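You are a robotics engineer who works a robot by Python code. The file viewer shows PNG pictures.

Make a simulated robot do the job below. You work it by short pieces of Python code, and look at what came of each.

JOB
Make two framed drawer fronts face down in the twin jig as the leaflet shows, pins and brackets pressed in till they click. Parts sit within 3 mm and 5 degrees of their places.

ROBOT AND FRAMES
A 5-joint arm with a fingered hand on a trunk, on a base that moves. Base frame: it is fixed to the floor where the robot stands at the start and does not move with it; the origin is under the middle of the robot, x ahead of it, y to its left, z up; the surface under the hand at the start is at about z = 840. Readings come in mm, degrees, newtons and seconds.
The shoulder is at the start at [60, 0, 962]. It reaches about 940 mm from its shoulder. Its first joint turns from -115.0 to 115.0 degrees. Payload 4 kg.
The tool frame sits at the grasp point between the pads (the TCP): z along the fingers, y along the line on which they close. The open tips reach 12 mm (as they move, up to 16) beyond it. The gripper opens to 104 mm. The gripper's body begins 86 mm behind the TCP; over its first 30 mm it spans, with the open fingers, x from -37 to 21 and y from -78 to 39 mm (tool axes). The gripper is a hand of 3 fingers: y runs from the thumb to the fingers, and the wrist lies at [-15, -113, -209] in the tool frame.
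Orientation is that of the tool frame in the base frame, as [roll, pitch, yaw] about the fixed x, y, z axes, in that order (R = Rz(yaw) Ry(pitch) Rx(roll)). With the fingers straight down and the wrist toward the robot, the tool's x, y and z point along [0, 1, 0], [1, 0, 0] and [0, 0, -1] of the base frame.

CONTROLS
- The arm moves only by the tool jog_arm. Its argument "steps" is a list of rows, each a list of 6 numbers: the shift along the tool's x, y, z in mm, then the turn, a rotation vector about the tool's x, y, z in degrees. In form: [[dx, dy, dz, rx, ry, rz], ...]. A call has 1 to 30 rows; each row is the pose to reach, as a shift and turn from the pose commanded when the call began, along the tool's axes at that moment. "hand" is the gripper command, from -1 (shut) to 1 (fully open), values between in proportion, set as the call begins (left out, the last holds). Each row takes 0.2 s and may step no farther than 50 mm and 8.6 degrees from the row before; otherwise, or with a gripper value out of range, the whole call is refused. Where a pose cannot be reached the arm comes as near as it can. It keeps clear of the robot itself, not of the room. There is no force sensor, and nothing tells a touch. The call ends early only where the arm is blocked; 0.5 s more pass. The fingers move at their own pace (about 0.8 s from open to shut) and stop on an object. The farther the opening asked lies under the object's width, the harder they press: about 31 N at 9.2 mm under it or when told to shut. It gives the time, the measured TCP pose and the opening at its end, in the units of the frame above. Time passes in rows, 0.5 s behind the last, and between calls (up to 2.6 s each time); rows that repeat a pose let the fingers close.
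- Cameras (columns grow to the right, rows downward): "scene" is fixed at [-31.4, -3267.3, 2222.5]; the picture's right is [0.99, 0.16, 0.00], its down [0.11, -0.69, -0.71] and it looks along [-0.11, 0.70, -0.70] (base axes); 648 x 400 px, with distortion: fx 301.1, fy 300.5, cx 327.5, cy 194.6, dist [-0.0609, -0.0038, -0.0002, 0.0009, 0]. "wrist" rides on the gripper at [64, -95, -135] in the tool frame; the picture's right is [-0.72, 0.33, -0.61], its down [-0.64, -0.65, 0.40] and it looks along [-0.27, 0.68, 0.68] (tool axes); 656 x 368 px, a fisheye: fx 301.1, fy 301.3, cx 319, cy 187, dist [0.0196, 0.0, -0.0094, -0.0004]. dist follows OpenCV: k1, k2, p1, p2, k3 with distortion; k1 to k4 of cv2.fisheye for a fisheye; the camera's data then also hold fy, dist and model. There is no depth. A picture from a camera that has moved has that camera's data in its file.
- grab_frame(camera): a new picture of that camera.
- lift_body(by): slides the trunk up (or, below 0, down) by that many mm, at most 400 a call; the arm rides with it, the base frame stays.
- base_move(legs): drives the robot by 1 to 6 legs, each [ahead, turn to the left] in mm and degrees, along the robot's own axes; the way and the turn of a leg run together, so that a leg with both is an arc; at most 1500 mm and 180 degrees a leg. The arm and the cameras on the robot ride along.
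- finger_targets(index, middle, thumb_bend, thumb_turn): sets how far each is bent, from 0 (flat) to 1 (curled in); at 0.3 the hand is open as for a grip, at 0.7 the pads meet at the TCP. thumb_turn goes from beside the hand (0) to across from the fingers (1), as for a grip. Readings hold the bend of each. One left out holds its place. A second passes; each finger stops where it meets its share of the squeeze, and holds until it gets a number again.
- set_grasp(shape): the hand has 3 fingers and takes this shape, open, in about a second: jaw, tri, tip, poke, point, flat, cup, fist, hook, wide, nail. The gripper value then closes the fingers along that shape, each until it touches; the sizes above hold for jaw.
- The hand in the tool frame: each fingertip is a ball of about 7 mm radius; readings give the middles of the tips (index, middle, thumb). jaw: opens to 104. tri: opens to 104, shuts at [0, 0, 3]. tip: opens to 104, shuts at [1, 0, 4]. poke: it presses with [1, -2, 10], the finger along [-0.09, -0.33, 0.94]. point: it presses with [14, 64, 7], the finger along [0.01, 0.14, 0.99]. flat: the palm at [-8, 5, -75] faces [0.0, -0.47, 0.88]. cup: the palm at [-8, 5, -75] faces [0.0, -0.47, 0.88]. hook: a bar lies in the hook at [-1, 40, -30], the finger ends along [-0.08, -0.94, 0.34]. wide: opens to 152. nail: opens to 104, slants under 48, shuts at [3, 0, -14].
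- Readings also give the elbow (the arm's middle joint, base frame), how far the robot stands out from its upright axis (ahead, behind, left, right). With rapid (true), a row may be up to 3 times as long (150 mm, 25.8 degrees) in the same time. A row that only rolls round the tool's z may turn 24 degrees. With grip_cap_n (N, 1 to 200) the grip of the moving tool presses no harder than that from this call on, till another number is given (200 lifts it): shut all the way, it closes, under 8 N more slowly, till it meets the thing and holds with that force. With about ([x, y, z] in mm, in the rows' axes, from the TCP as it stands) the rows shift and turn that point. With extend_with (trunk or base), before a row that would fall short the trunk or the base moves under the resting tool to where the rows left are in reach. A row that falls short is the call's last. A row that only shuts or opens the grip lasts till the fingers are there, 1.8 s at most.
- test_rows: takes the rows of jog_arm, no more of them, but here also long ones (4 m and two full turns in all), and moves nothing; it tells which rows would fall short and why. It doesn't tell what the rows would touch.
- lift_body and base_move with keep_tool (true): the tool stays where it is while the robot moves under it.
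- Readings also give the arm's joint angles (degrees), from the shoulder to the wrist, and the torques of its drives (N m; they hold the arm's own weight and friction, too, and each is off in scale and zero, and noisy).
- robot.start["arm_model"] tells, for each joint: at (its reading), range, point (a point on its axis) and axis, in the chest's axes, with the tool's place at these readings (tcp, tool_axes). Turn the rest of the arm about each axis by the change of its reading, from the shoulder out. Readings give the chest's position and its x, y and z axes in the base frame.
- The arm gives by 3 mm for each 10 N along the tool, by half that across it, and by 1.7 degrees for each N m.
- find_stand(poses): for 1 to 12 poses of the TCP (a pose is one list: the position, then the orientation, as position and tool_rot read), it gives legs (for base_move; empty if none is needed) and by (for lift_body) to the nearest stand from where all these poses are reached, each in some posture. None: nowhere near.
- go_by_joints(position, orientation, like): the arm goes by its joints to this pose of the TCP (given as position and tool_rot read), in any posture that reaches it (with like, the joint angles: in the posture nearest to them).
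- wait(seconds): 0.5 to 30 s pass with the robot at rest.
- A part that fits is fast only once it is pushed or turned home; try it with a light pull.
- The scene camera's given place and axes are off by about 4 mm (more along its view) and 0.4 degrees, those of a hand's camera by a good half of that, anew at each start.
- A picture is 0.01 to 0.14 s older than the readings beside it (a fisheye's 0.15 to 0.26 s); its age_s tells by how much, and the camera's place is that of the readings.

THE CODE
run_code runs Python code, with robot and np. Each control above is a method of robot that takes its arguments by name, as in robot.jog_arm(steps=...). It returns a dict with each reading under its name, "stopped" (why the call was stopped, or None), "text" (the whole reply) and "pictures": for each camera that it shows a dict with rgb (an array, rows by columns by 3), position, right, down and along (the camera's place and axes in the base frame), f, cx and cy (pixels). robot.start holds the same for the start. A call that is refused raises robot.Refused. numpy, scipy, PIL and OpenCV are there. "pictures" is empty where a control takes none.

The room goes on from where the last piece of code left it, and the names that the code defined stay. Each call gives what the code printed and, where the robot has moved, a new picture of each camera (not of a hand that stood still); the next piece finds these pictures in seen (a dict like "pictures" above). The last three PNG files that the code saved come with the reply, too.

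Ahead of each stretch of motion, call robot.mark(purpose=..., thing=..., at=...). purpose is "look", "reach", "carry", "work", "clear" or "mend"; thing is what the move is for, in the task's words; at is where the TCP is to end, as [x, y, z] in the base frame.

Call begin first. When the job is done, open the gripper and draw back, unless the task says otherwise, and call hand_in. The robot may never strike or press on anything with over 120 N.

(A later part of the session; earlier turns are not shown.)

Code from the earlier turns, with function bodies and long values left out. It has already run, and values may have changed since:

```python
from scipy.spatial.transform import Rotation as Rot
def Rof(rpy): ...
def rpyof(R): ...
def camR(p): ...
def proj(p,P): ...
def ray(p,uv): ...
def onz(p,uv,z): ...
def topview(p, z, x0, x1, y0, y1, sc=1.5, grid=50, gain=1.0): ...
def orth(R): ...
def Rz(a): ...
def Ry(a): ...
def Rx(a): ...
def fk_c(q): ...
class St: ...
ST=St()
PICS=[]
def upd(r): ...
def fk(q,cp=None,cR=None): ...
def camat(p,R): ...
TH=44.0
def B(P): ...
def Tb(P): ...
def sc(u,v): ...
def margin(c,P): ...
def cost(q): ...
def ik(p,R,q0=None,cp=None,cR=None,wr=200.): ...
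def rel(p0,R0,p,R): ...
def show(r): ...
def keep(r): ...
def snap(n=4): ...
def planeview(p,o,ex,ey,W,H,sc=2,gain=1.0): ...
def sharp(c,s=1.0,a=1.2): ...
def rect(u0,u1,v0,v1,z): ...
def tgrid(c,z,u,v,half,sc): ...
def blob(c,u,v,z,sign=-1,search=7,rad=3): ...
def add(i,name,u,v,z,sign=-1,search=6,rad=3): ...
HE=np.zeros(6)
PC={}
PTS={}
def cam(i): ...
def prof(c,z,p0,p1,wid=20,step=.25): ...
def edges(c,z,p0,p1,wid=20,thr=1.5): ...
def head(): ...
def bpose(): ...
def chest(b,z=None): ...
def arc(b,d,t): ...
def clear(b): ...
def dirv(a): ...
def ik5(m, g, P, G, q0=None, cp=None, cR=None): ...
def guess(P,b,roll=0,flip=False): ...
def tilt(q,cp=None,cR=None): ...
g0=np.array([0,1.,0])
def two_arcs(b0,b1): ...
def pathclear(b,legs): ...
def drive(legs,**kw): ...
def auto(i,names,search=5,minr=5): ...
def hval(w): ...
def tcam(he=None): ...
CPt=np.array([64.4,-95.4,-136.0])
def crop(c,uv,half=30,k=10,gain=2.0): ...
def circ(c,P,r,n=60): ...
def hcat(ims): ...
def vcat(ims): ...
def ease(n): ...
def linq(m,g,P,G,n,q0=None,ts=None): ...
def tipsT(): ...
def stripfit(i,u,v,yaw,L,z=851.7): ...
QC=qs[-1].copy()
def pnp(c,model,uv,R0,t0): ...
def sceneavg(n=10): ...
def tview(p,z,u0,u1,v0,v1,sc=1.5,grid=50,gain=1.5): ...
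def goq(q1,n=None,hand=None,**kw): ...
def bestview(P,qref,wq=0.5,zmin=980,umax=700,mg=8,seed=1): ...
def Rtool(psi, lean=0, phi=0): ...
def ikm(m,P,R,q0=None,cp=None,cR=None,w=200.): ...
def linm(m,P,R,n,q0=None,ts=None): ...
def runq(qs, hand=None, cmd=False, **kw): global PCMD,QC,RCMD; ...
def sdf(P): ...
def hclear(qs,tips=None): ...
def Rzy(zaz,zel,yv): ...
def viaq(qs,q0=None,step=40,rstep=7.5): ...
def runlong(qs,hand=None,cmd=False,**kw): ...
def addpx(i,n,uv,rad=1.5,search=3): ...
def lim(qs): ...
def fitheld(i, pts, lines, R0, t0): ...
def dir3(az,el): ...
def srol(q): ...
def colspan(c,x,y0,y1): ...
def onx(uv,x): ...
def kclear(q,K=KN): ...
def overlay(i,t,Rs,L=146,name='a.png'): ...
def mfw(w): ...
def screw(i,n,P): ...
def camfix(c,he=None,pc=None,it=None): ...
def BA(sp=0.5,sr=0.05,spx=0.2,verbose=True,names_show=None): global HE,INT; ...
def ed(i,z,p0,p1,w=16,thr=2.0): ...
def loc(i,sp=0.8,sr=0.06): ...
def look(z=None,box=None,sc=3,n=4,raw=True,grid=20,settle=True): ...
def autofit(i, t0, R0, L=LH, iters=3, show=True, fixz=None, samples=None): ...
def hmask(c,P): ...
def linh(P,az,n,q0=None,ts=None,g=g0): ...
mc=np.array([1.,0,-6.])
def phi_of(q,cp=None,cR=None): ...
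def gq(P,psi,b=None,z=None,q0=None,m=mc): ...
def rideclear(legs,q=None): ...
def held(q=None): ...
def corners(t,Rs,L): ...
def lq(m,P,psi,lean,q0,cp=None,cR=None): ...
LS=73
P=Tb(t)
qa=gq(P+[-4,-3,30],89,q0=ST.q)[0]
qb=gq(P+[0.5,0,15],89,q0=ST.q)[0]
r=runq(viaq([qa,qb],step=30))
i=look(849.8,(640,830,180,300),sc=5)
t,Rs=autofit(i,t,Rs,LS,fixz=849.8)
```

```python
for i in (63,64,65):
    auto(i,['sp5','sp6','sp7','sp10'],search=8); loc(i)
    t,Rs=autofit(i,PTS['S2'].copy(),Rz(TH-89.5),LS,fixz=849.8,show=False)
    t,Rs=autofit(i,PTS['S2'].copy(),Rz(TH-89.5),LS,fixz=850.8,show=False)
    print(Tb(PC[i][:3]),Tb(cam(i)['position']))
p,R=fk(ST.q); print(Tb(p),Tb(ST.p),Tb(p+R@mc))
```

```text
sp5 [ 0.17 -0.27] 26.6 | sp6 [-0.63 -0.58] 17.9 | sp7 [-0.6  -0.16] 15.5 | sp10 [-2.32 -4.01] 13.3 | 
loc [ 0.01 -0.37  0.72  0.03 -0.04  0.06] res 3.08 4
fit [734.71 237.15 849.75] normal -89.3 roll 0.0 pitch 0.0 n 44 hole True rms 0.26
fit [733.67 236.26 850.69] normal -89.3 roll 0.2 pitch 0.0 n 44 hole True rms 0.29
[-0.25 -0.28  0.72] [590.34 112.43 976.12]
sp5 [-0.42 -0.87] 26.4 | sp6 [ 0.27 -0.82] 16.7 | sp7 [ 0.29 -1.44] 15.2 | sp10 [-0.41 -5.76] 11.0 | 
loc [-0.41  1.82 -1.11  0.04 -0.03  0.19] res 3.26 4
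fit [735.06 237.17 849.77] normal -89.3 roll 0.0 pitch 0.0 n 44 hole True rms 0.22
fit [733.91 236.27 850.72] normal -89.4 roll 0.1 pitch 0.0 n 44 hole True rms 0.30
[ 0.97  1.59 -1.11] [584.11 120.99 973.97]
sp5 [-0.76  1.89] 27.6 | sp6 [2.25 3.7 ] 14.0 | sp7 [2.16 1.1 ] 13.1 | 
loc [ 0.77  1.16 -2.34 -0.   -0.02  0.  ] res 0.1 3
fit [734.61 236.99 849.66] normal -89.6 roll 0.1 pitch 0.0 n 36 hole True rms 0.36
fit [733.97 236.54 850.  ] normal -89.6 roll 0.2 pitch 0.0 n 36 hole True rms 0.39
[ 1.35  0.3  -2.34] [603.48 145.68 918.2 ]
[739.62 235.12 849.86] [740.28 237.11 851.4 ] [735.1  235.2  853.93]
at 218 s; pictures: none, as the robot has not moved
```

```python
def truepose(i):
    c=cam(i); tc=tcam(); Mt=np.array([tc['right'],tc['down'],tc['along']]); Mb=np.array([c['right'],c['down'],c['along']])
    R=Mb.T@Mt; return np.array(c['position'])-R@tc['position'],R
def offm(i,m=mc):
    p,R=truepose(i); p0,R0=fk(PICS[i]['q']); d=Tb(p+R@m-p0-R0@m); print('true',Tb(p+R@m),'off',d,'rot',Tb(np.degrees(Rot.from_matrix(R@R0.T).as_rotvec()))); return d
d=offm(65)
P=np.array([735.5,237.1,842.5])-d
qs=linq(mc,g0,B(P),dirv(89),3)
r=runq(qs); print(tipsT()+d)
r=runq([QC.copy()],hand=-1,cmd=True,grip_cap_n=5); print(tipsT()+d)
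if 27<ST.w<37:
    robot.mark(purpose='carry',thing='short strip for the right of the near bay',at=[float(x) for x in B([542,-217,853])])
    qs=[gq(P+[-k*.1,-k*.3,k],89,q0=QC)[0] for k in (5,13,21,29,34)]
    r=runq(qs,cmd=True,grip_cap_n=3.5)
i=look(849.8,(640,830,180,300),sc=5,settle=False)
p,R=fk(ST.q); print(Tb(p+R@mc))
t,Rs=autofit(i,p+R@mc+[0,0,8],Rz(TH-90.5),LS)
```

```text
true [736.58 238.37 856.6 ] off [1.48 3.17 2.67] rot [ 0.21 -0.12 -0.08]
t 219.3 stop None T [739.26 234.76 838.4 ] rpy [-179.9, 38.6, -137.0] w 47.8 q [ 10.5  64.7  65.8  -1.9 -53. ] tau [ -0.59 -20.64  -6.86  -1.02   0.08] base [ 408.  -156.6  104.1] cz 1100.7
   off target [0.9  0.94 1.36] [-0.    0.06 -0.4   0.34  0.02]
[[732.78 269.7  849.1 ]
 [719.15 234.54 882.36]
 [730.92 207.33 851.31]]
t 220.0 stop None T [738.97 234.89 838.6 ] rpy [180.0, 38.6, -137.1] w 37.0 q [ 10.5  64.6  65.9  -2.  -53. ] tau [ -0.44 -20.71  -6.77  -0.75   0.06] base [ 408.  -156.6  104.1] cz 1100.7
   off target [0.87 1.14 2.3 ] [-0.   -0.04 -0.3   0.24  0.02]
[[731.68 262.16 849.53]
 [719.14 234.63 883.26]
 [730.53 213.27 852.05]]
pic 66
[734.95 235.01 842.13]
fit [734.94 235.37 850.37] normal -88.0 roll 0.8 pitch -1.1 n 26 hole False rms 0.43
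at 220 s; pictures: scene, wrist, b.png, a.png
```

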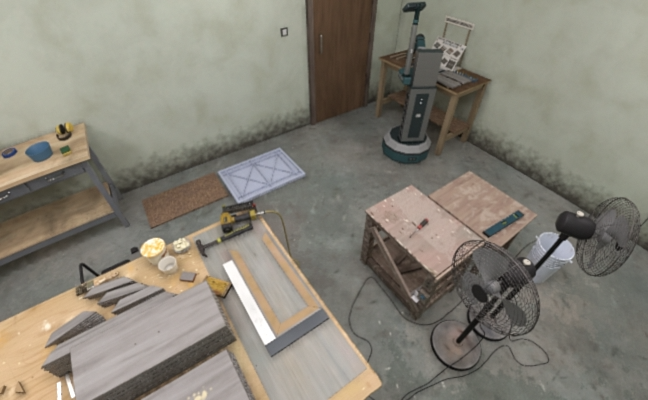

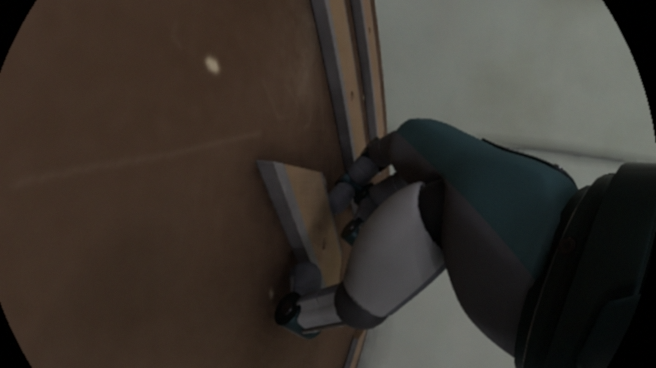

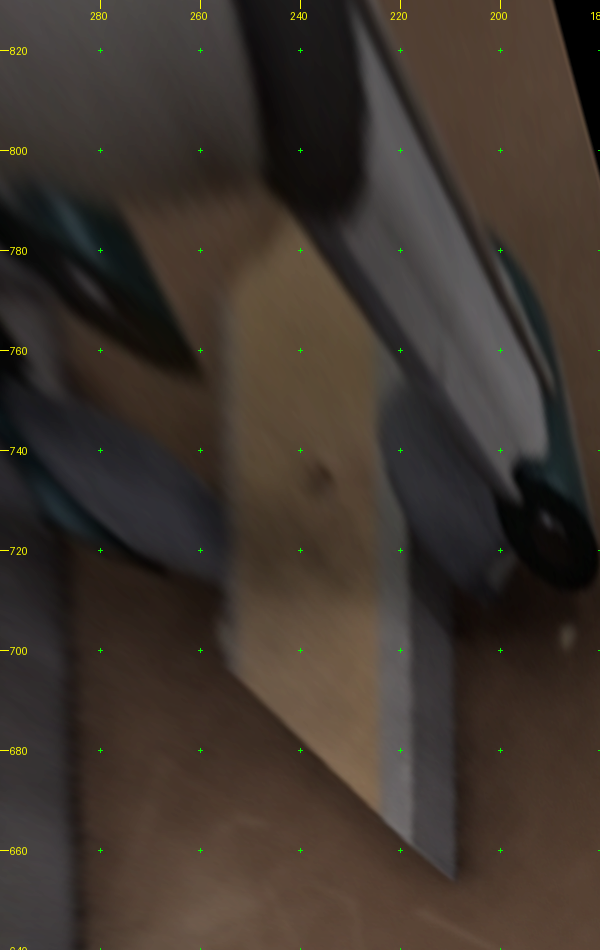

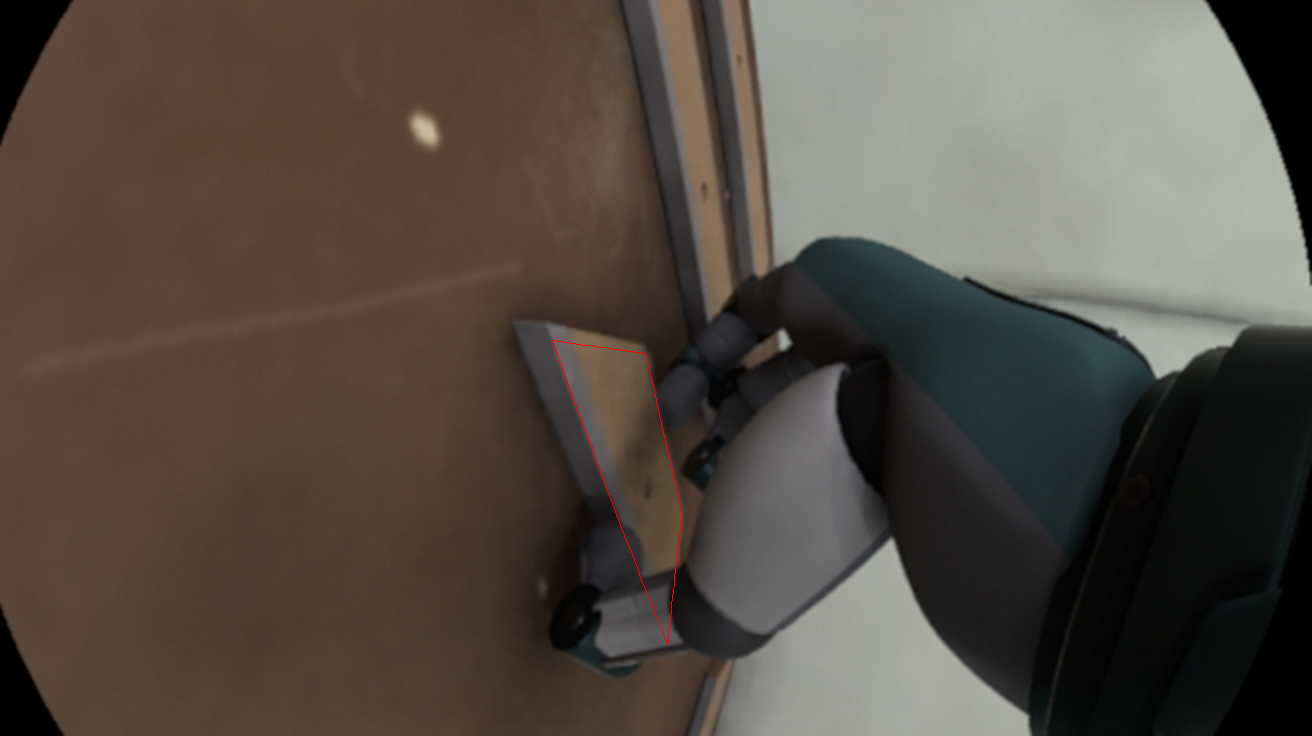

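```python
g=robot.grab_frame(camera='wrist'); print({k:v for k,v in g.items() if k not in('pictures','text')})
i=look(849.8,(640,830,180,300),sc=5,settle=False)
auto(i,['sp5','sp6','sp7'],search=8); loc(i); offm(i)
print(HE,CPt)
c=PICS[65]; print(Tb(np.array(c['position'])),Tb(c['tp']+c['tR']@CPt))
```

```text
{'stopped': None, 'taken': ''}
pic 67
sp5 [-1.67 -0.34] 26.3 | sp6 weak 2.9815826
sp7 [-1.81 -0.58] 7.6 | 
loc [ 0.9   1.48 -0.06  0.02 -0.03  0.03] res 0.13 2
true [735.77 237.66 843.41] off [0.82 2.65 1.28] rot [ 0.05 -0.   -0.11]
[ 0.49  0.33 -0.32  0.02  0.03 -0.  ] [  64.4  -95.4 -136. ]
[602.7  145.03 920.6 ] [603.52 144.08 917.64]
at 220 s; pictures: a.png, b.png
```

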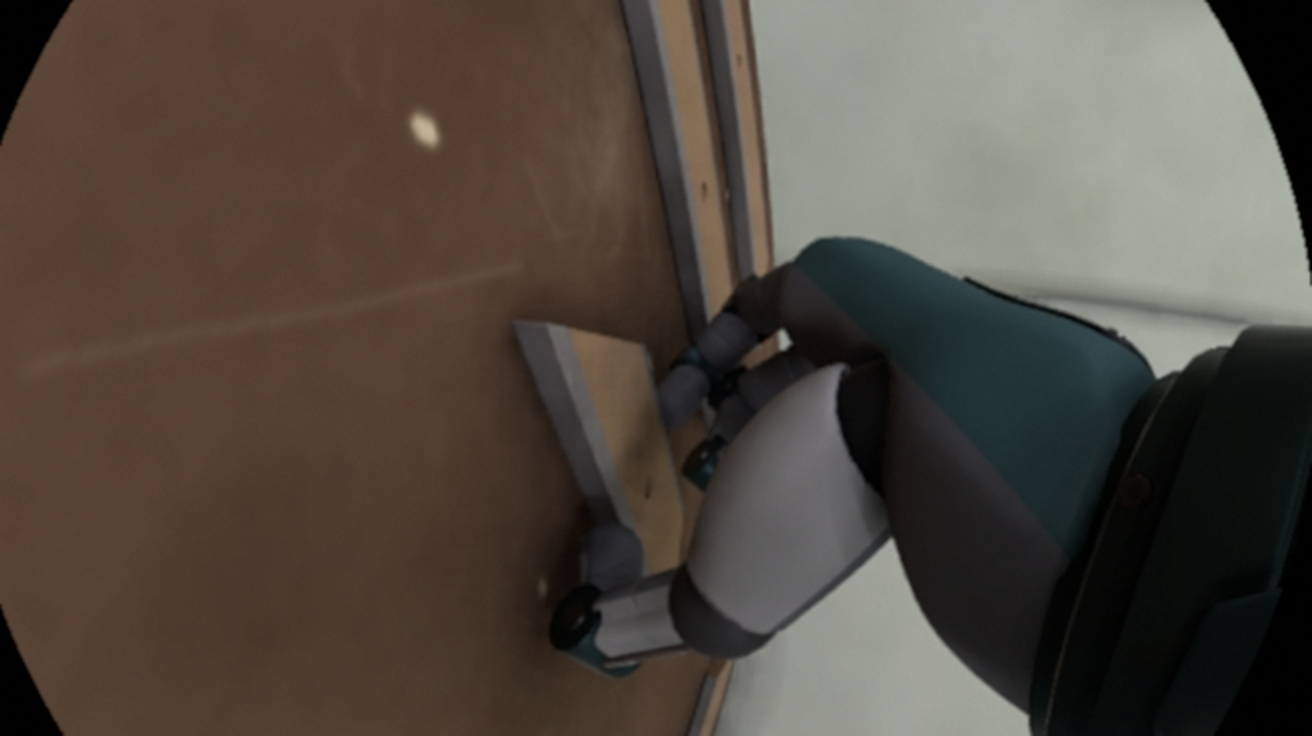

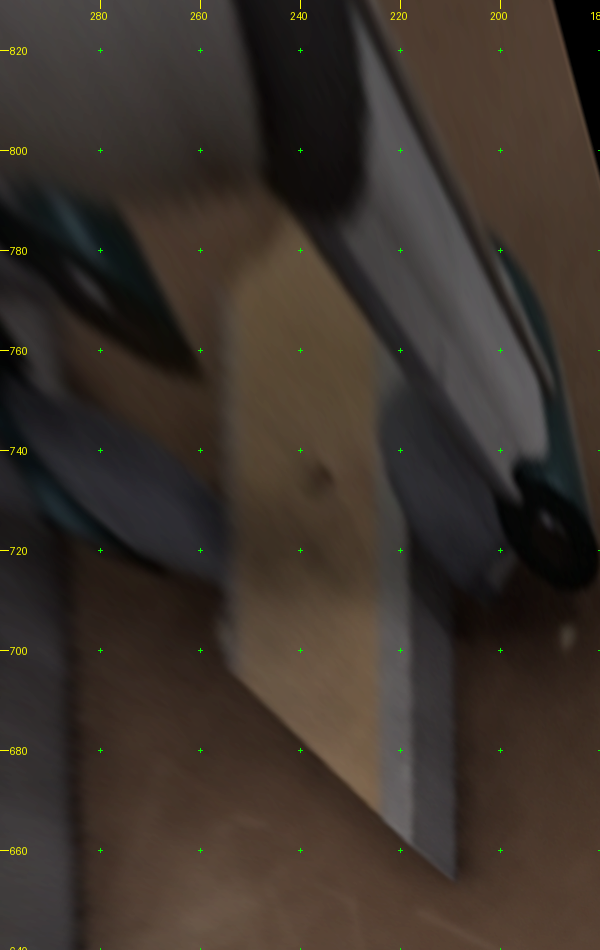

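```python
robot.mark(purpose='carry',thing='short strip for the right of the near bay',at=[float(x) for x in B([542,-217,853])])
qs=[gq(P+[-k*.1,-k*.3,k],89,q0=QC)[0] for k in (2,3.5,8,16,24,32,36)]
r=runq(qs,cmd=True,grip_cap_n=3.5)
i=look(849.8,(640,830,180,300),sc=5,settle=False)
p,R=fk(ST.q); print(Tb(p+R@mc),tipsT())
t,Rs=autofit(i,p+R@mc+[0,0,8],Rz(TH-90.5),LS)
```

```text
t 221.8 stop None T [735.55 224.3  874.8 ] rpy [-179.8, 39.0, -136.8] w 31.4 q [ 10.9  58.6  71.4  -1.7 -53.6] tau [ -0.45 -20.2   -7.61  -0.95   0.08] base [ 408.  -156.6  104.1] cz 1100.7
   off target [ 1.58 -0.37  2.74] [ 0.1  -0.15 -0.21  0.38 -0.1 ]
pic 68
[731.99 222.76 878.57] [[726.26 244.98 883.87]
 [710.1  219.4  921.03]
 [724.84 197.7  884.75]]
fit [730.11 226.   884.56] normal -84.0 roll -1.6 pitch -6.0 n 29 hole True rms 0.53
at 222 s; pictures: scene, wrist, b.png, a.png
```

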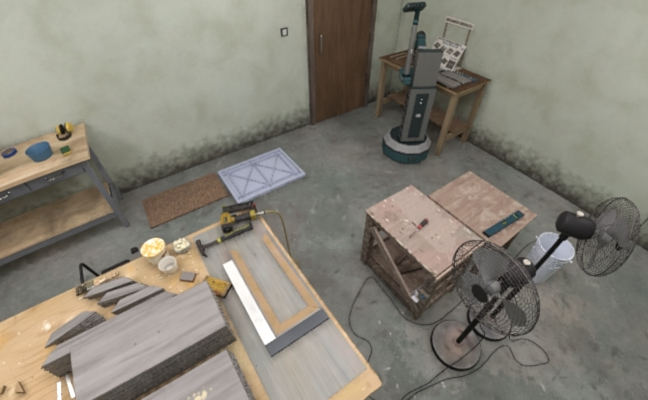

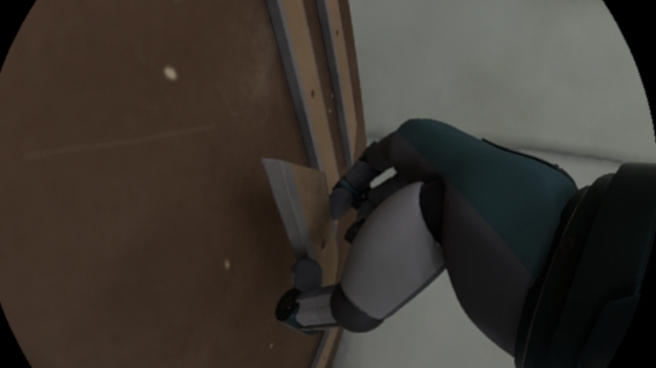

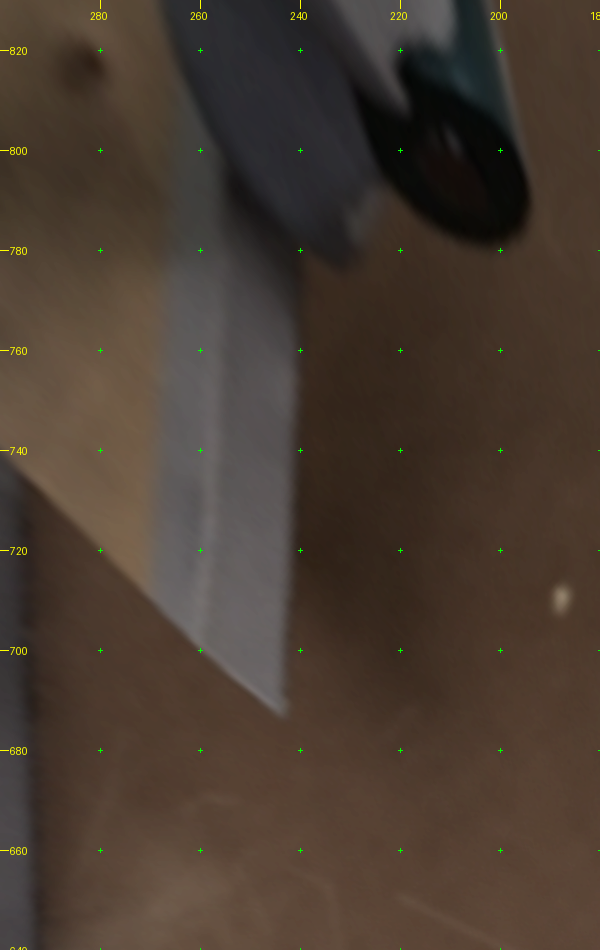

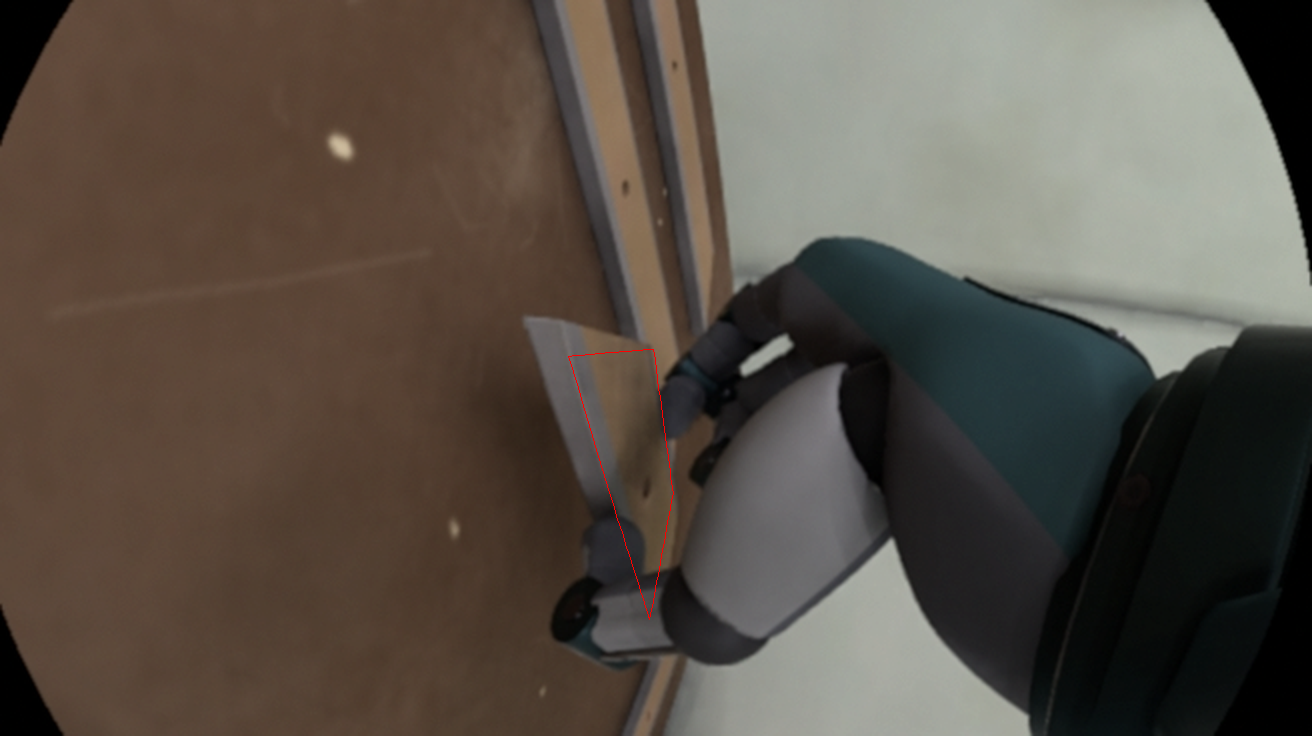

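```python
p,R=fk(ST.q); HR=R.T@Rz(TH-91); HP=R.T@(p+R@mc+B([-0.8,0.5,7.5])-p)
legs=[[-120,20],[-280,2]]; m,bB=pathclear(bpose(),legs); print(m,bB)
qr,e,ph=gq([492,-273,884],90,bB,q0=np.array([33,40,110,-25,-52.])); print(qr,e,ph,Tb(fk(qr)[0]))
qv=gq([728,130,888],81,q0=ST.q)[0]
qs=viaq([qv,qr],step=40)
for q in qs: print(Tb(held(q)[0]),corners(*held(q),LS)[:,2].min().round(1),hclear([q]),sdf(B(corners(*held(q),LS))).min().round())
print(rideclear(legs,qr))
```

```text
14.459604744700528 [ 101.16 -784.9    81.86]
[ 30.61  36.85 114.78 -22.14 -51.61] 2.5579538487363607e-13 37.21868424197299 [745.02 -69.81 879.89]
[730.21 205.3  889.08] 878.5 [(38, 8)] 38.0
[728.27 169.19 894.15] 880.8 [(44, 8)] 40.0
[727.8  132.74 895.63] 880.9 [(39, 10)] 35.0
[728.9   96.29 894.58] 879.6 [(25, 10)] 19.0
[730.04  59.78 894.31] 879.3 [(24, 8)] 19.0
[731.62  23.26 894.21] 879.6 [(24, 8)] 19.0
[734.1  -13.2  893.78] 880.0 [(38, 8)] 19.0
[737.98 -49.48 892.59] 880.2 [(37, 8)] 20.0
[740.59 -67.5  891.58] 880.1 [(36, 8)] 20.0
(np.float64(21.023859354498313), array([546.74, 148.47, 879.83]))
at 222 s; pictures: none, as the robot has not moved
```

```python
r=runq(qs)
if ST.w>27:
    r=drive(legs)
i=look(856.5,(430,660,-330,-100),sc=4,settle=False)
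```

```text
t 224.0 stop None T [742.43 -68.44 879.8 ] rpy [179.9, 37.3, -157.9] w 31.7 q [ 30.4  37.1 114.9 -22.6 -51.6] tau [ -0.4  -15.2   -5.4   -1.07   0.03] base [ 408.  -156.6  104.1] cz 1100.7
   off target [-1.46  1.77 -2.14] [-0.21  0.25  0.12 -0.46  0.01]
t 227.2 stop None T [ 496.3  -274.08  880.2 ] rpy [180.0, 37.3, -136.2] w 31.7 q [ 30.5  37.1 114.8 -22.4 -51.7] tau [ -0.65 -15.6   -5.66  -0.97   0.08] base [ 617.3 -495.8  125.7] cz 1102.0
planned [ 101.27 -784.84   81.86] got [ 100.9  -784.73   81.59] clear 14.383925079274775
pic 69
at 227 s; pictures: scene, wrist, a.png, b.png
```

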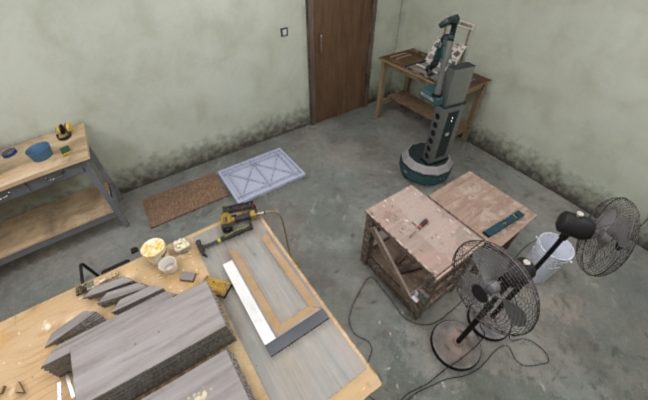

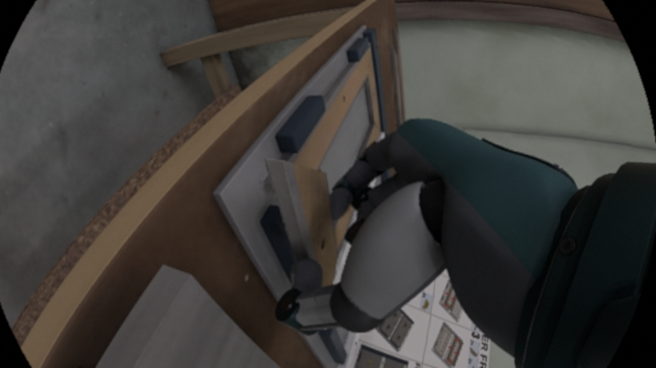

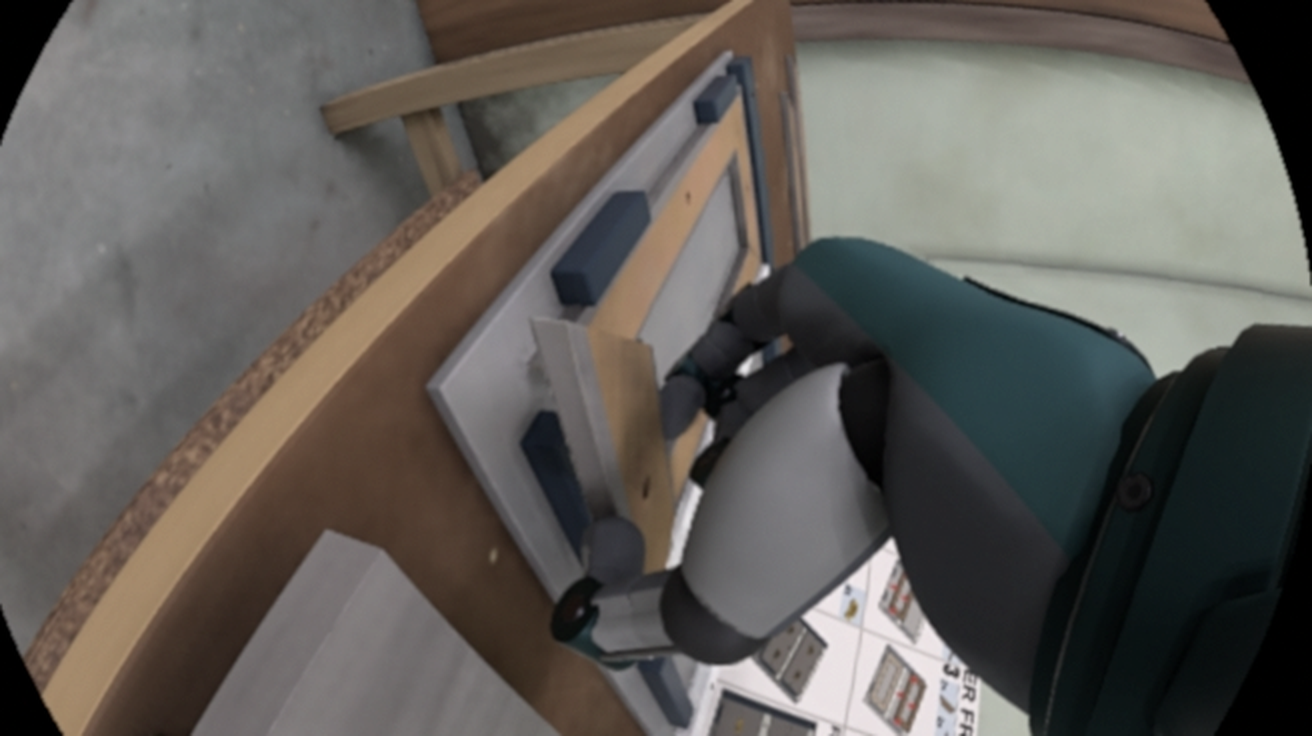

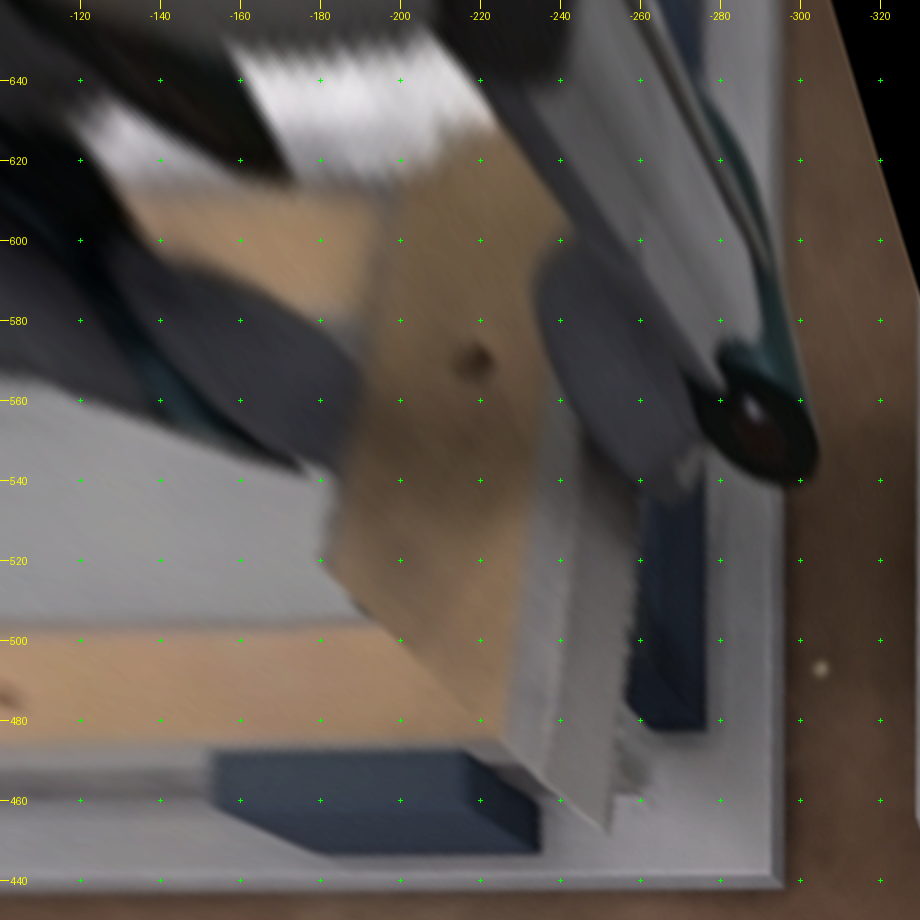

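```python
def rep(t,Rs):
    o=Tb(Rs[:,0]); print('pose',Tb(t),'normal %.1f roll %.1f pitch %.1f'%(np.degrees(np.arctan2(o[1],o[0])),np.degrees(np.arcsin(Rs[2,0])),np.degrees(np.arcsin(Rs[2,1]))))
pts=[((18,-73,0),(568,321)),((18,-73,-9),(531,317)),((-18,-37,0),(653,346)),((0,0,0),(646,487))]
t0,R0=held(); t,Rs,res=fitheld(69,pts,[],R0,t0); rep(t,Rs); rep(t0,R0); print(res)
qs=viaq([gq([525,-235,880],90.5,q0=ST.q)[0],gq([538.5,-217,867],90.5,q0=ST.q)[0]],step=25)
r=runq(qs)
i=look(856.5,(430,660,-300,-120),sc=4.5)
crop(cam(i),(300,200),90,6)[0].save('c.png')
```

```text
pose [ 496.36 -270.46  889.42] normal -89.7 roll -0.9 pitch -4.9
pose [ 492.53 -273.61  891.05] normal -90.1 roll -0.0 pitch -1.9
[ 0.97  0.11 -1.13 -0.34 -0.03  0.92  0.2  -0.69]
t 228.6 stop None T [ 541.57 -217.7   862.2 ] rpy [179.8, 38.0, -135.7] w 31.7 q [ 30.5  46.8  98.4 -16.2 -52.3] tau [ -0.98 -18.06  -5.75  -1.08   0.09] base [ 617.2 -495.7  125.7] cz 1102.0
   off target [0.51 0.33 0.05] [ 0.08 -0.03 -0.07  0.15  0.22]
pic 70
at 229 s; pictures: scene, wrist, a.png, b.png, c.png
```

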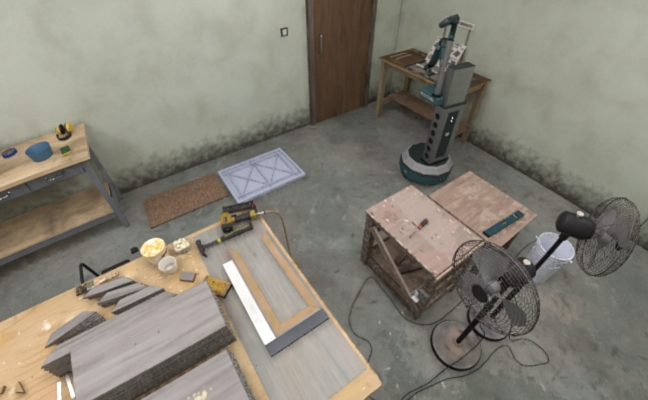

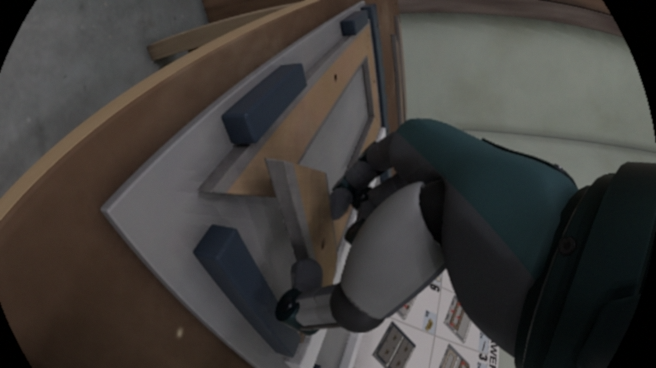

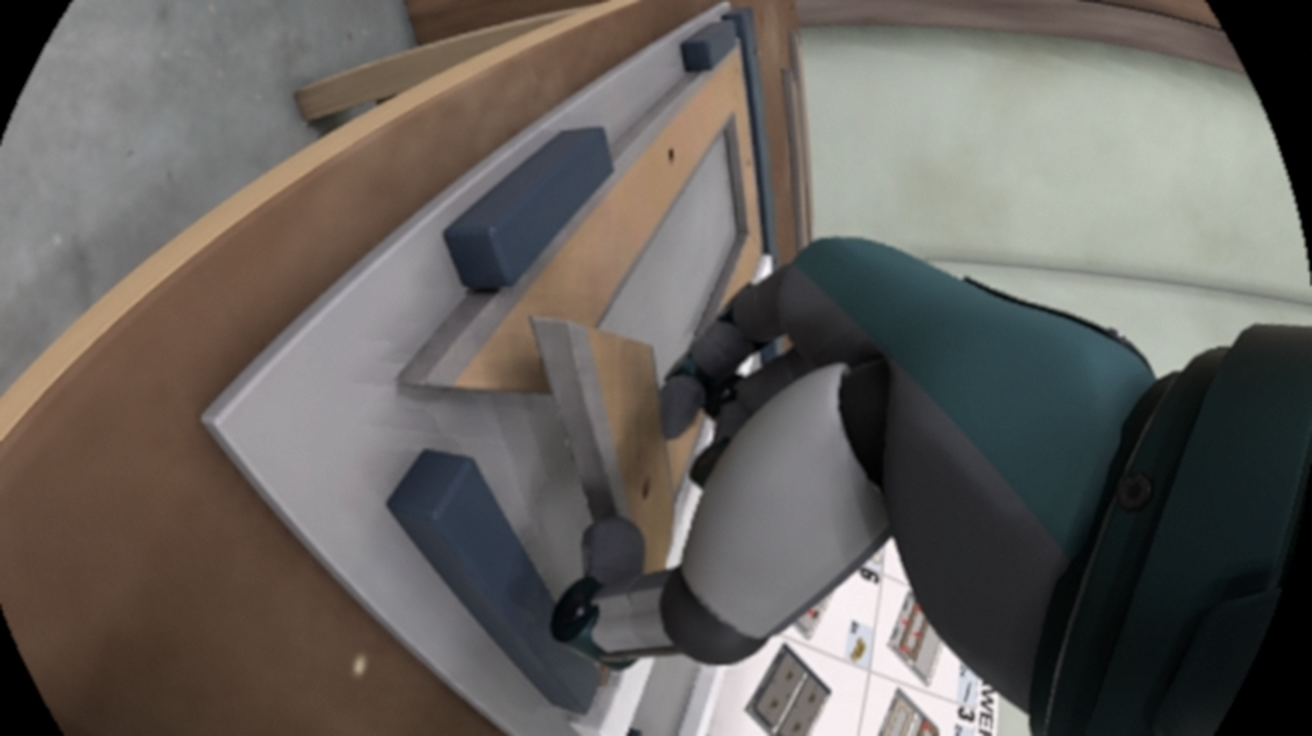

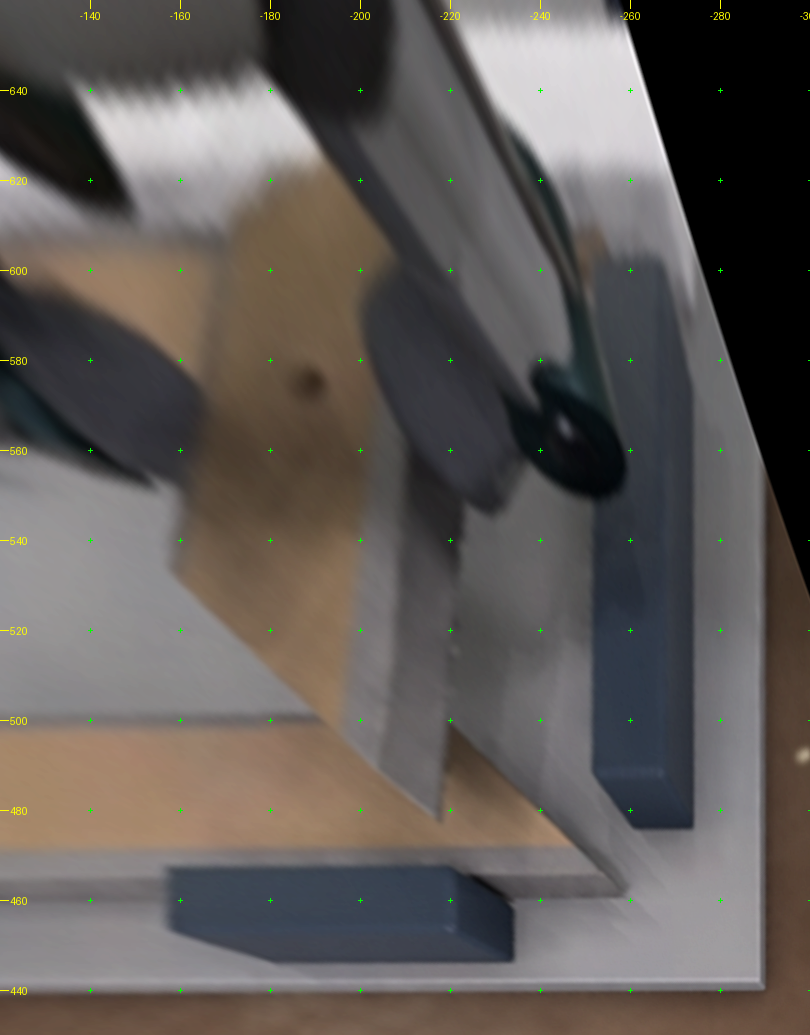

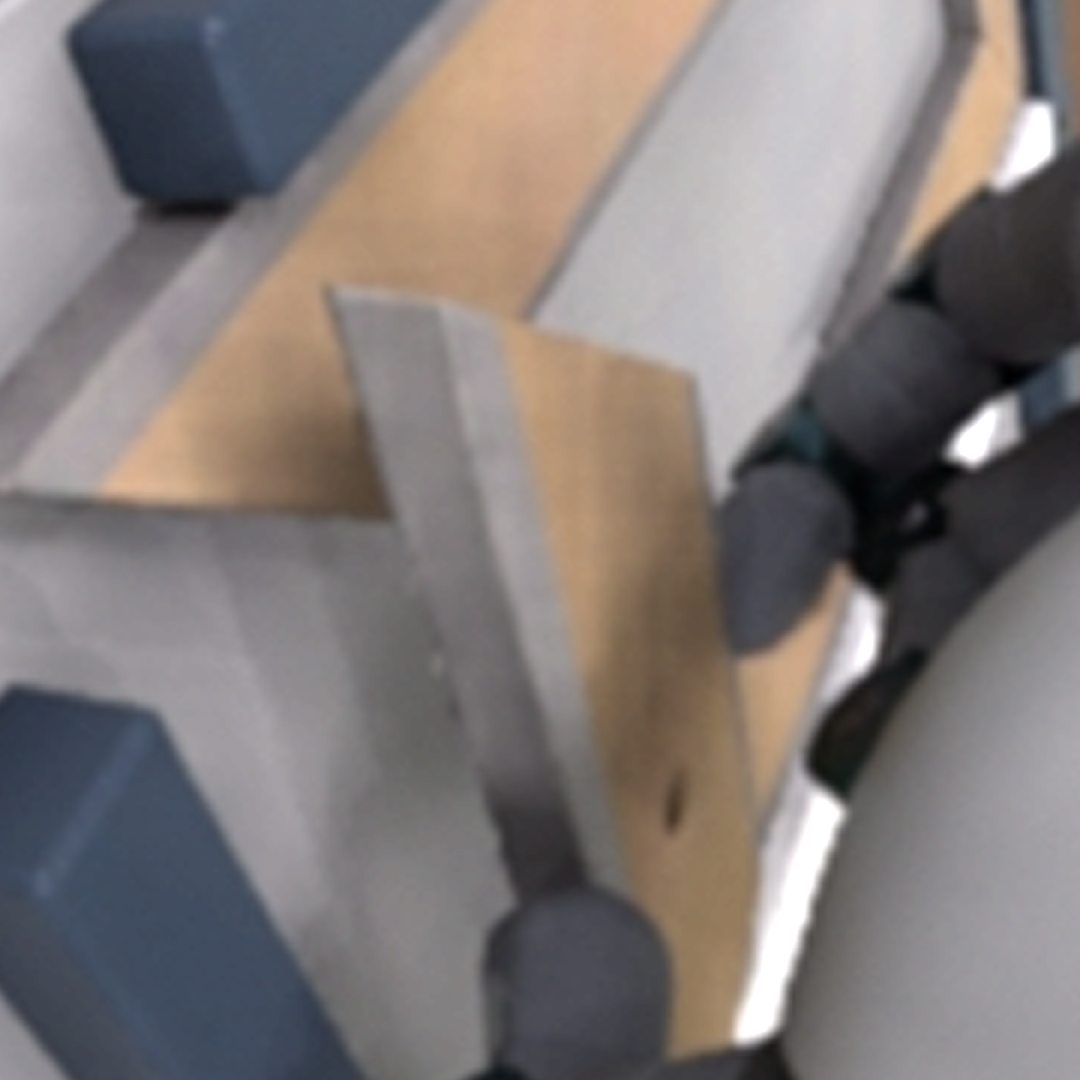

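```python
p,R=fk(ST.q); P0=Tb(p+R@mc); print(P0)
qs=[gq(P0+d,90.5,q0=ST.q)[0] for d in([-1.5,0,-1],[-2.3,0,-4],[-2.3,0,-7],[-2.3,0,-8.8])]
r=runq(qs)
i=look(865.5,(430,660,-300,-120),sc=4.5)
tview(cam(i),856.5,450,520,-270,-180,9,grid=10).save('c.png')
ed(i,856.5,(455,-150),(510,-150),8);ed(i,856.5,(455,-185),(510,-185),8); print(tipsT())
```

```text
[ 538.28 -215.73  868.1 ]
t 230.2 stop None T [ 539.4  -214.91  854.3 ] rpy [179.9, 37.9, -135.5] w 31.7 q [ 30.3  47.8  98.4 -17.2 -52.2] tau [ -0.55 -17.79  -6.19  -1.06   0.05] base [ 617.2 -495.7  125.7] cz 1102.0
   off target [ 0.39 -0.31 -1.1 ] [ 0.05  0.14  0.03 -0.3  -0.  ]
pic 71
71 z 856.5 at -150 [(457.5, -7.0), (463.5, 7.0), (470.5, 1.2), (497.0, -3.5), (500.0, 6.1)]
71 z 856.5 at -185 [(467.0, 14.1), (470.5, 3.1), (497.5, -4.2), (500.2, 10.2), (506.2, -2.1)]
[[ 530.17 -194.12  863.71]
 [ 515.53 -220.19  901.16]
 [ 530.01 -241.42  864.49]]
at 231 s; pictures: scene, wrist, a.png, b.png, c.png
```

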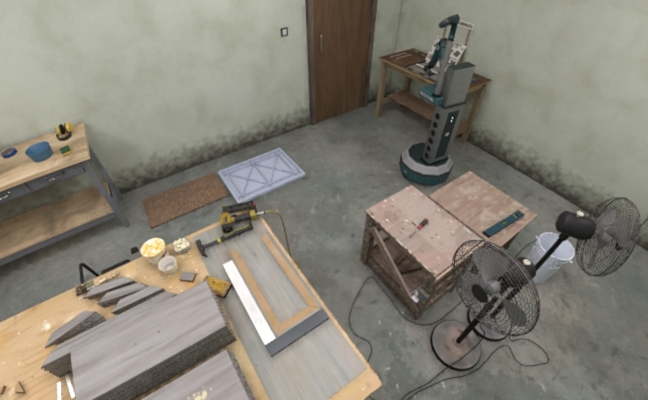

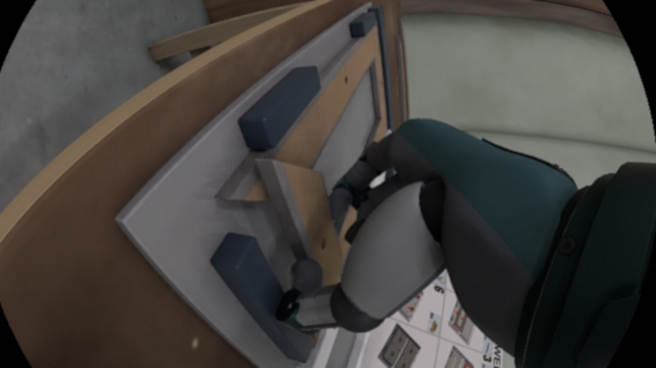

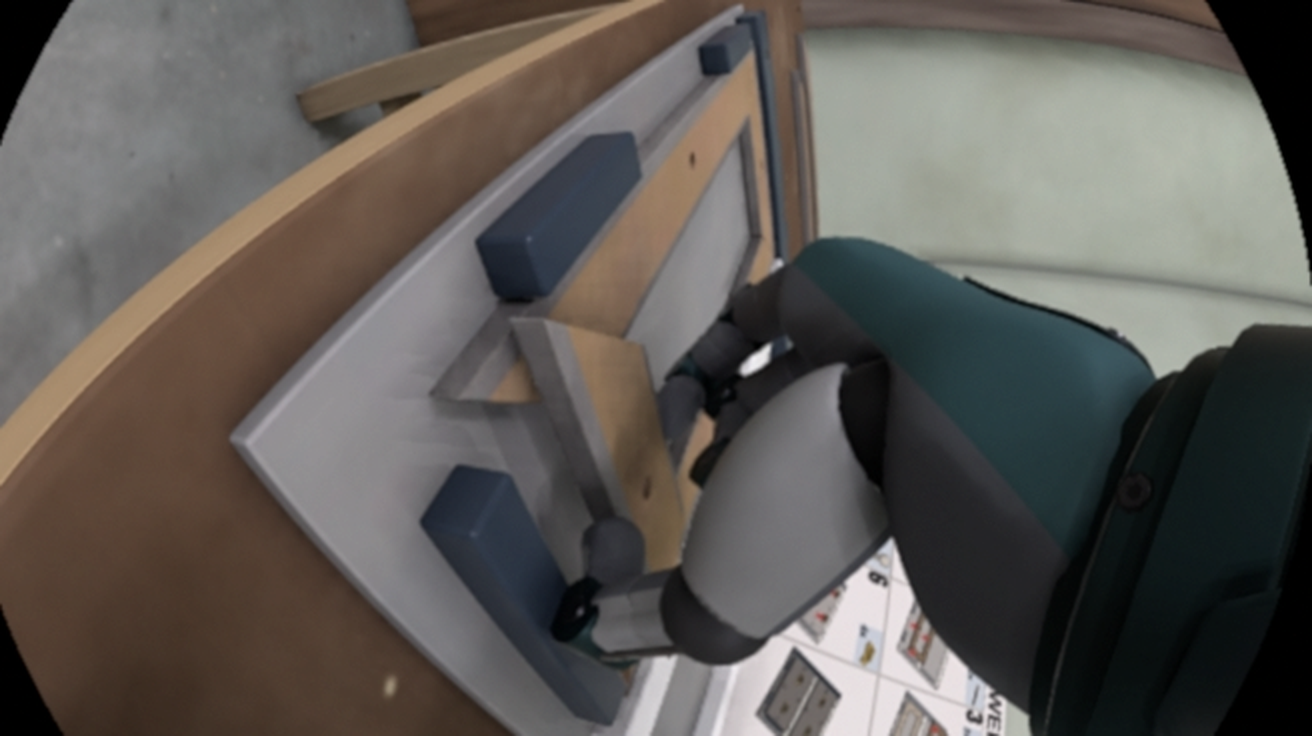

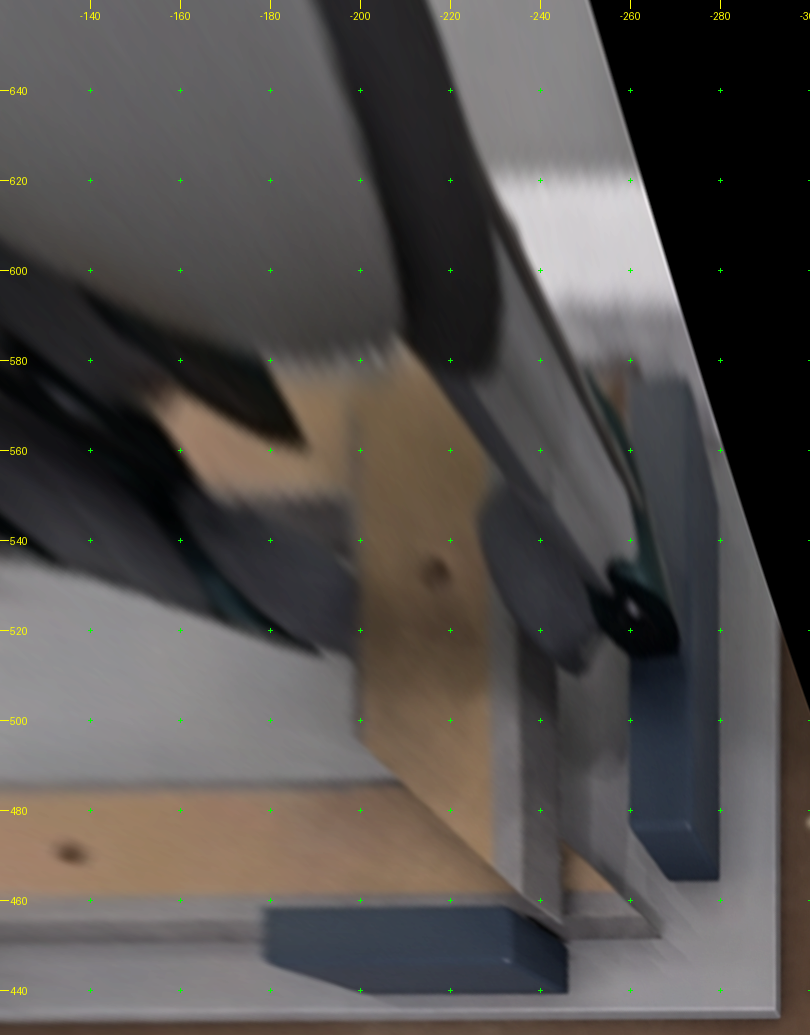

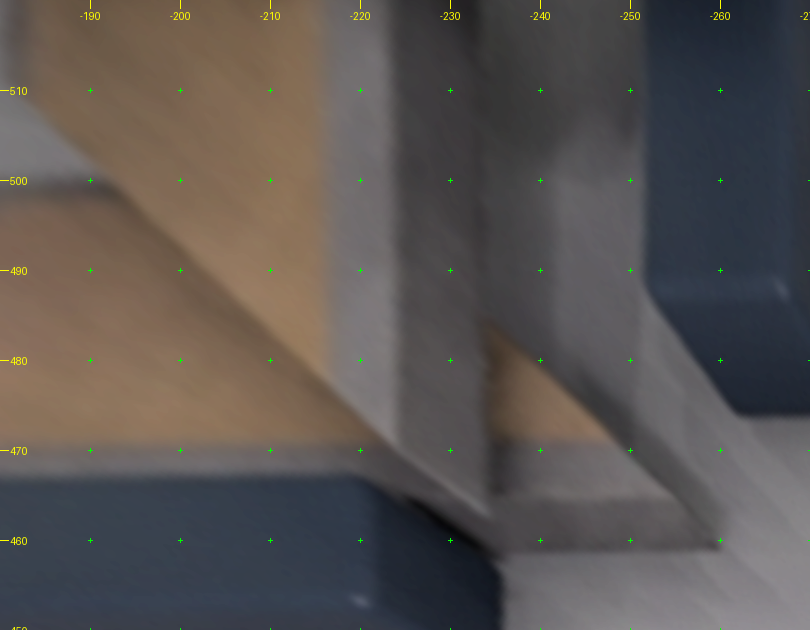

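```python
p,R=fk(ST.q); P0=Tb(p+R@mc); print(P0)
qs=[gq(P0+d,90,q0=ST.q)[0] for d in([1.5,-.7,0.3],[2.7,-1.3,0.3])]
r=runq(qs)
i=look(865.5,(430,660,-300,-120),sc=4.5,raw=False)
tview(cam(i),856.5,450,520,-270,-180,9,grid=10).save('c.png')
ed(i,856.5,(455,-245),(480,-245),4);ed(i,856.5,(455,-185),(510,-185),8); print(tipsT())
```

```text
[ 536.36 -216.16  858.22]
t 231.5 stop None T [ 541.92 -217.91  853.9 ] rpy [-179.5, 37.4, -135.6] w 31.7 q [ 30.6  47.8  97.8 -15.9 -52.1] tau [ -1.2  -17.48  -5.95  -1.07   0.12] base [ 617.2 -495.7  125.7] cz 1102.0
   off target [ 0.44 -0.26  0.16] [ 0.03 -0.03 -0.24  0.66 -0.2 ]
pic 72
72 z 856.5 at -245 [(460.5, -11.9), (466.0, 9.4), (472.8, 2.2), (475.0, -8.5)]
72 z 856.5 at -185 [(468.2, 14.6), (472.2, 4.2), (499.2, -4.8), (501.8, 12.0)]
[[ 532.7  -194.69  864.33]
 [ 518.23 -220.42  902.07]
 [ 532.33 -241.98  865.45]]
at 232 s; pictures: scene, wrist, b.png, c.png
```

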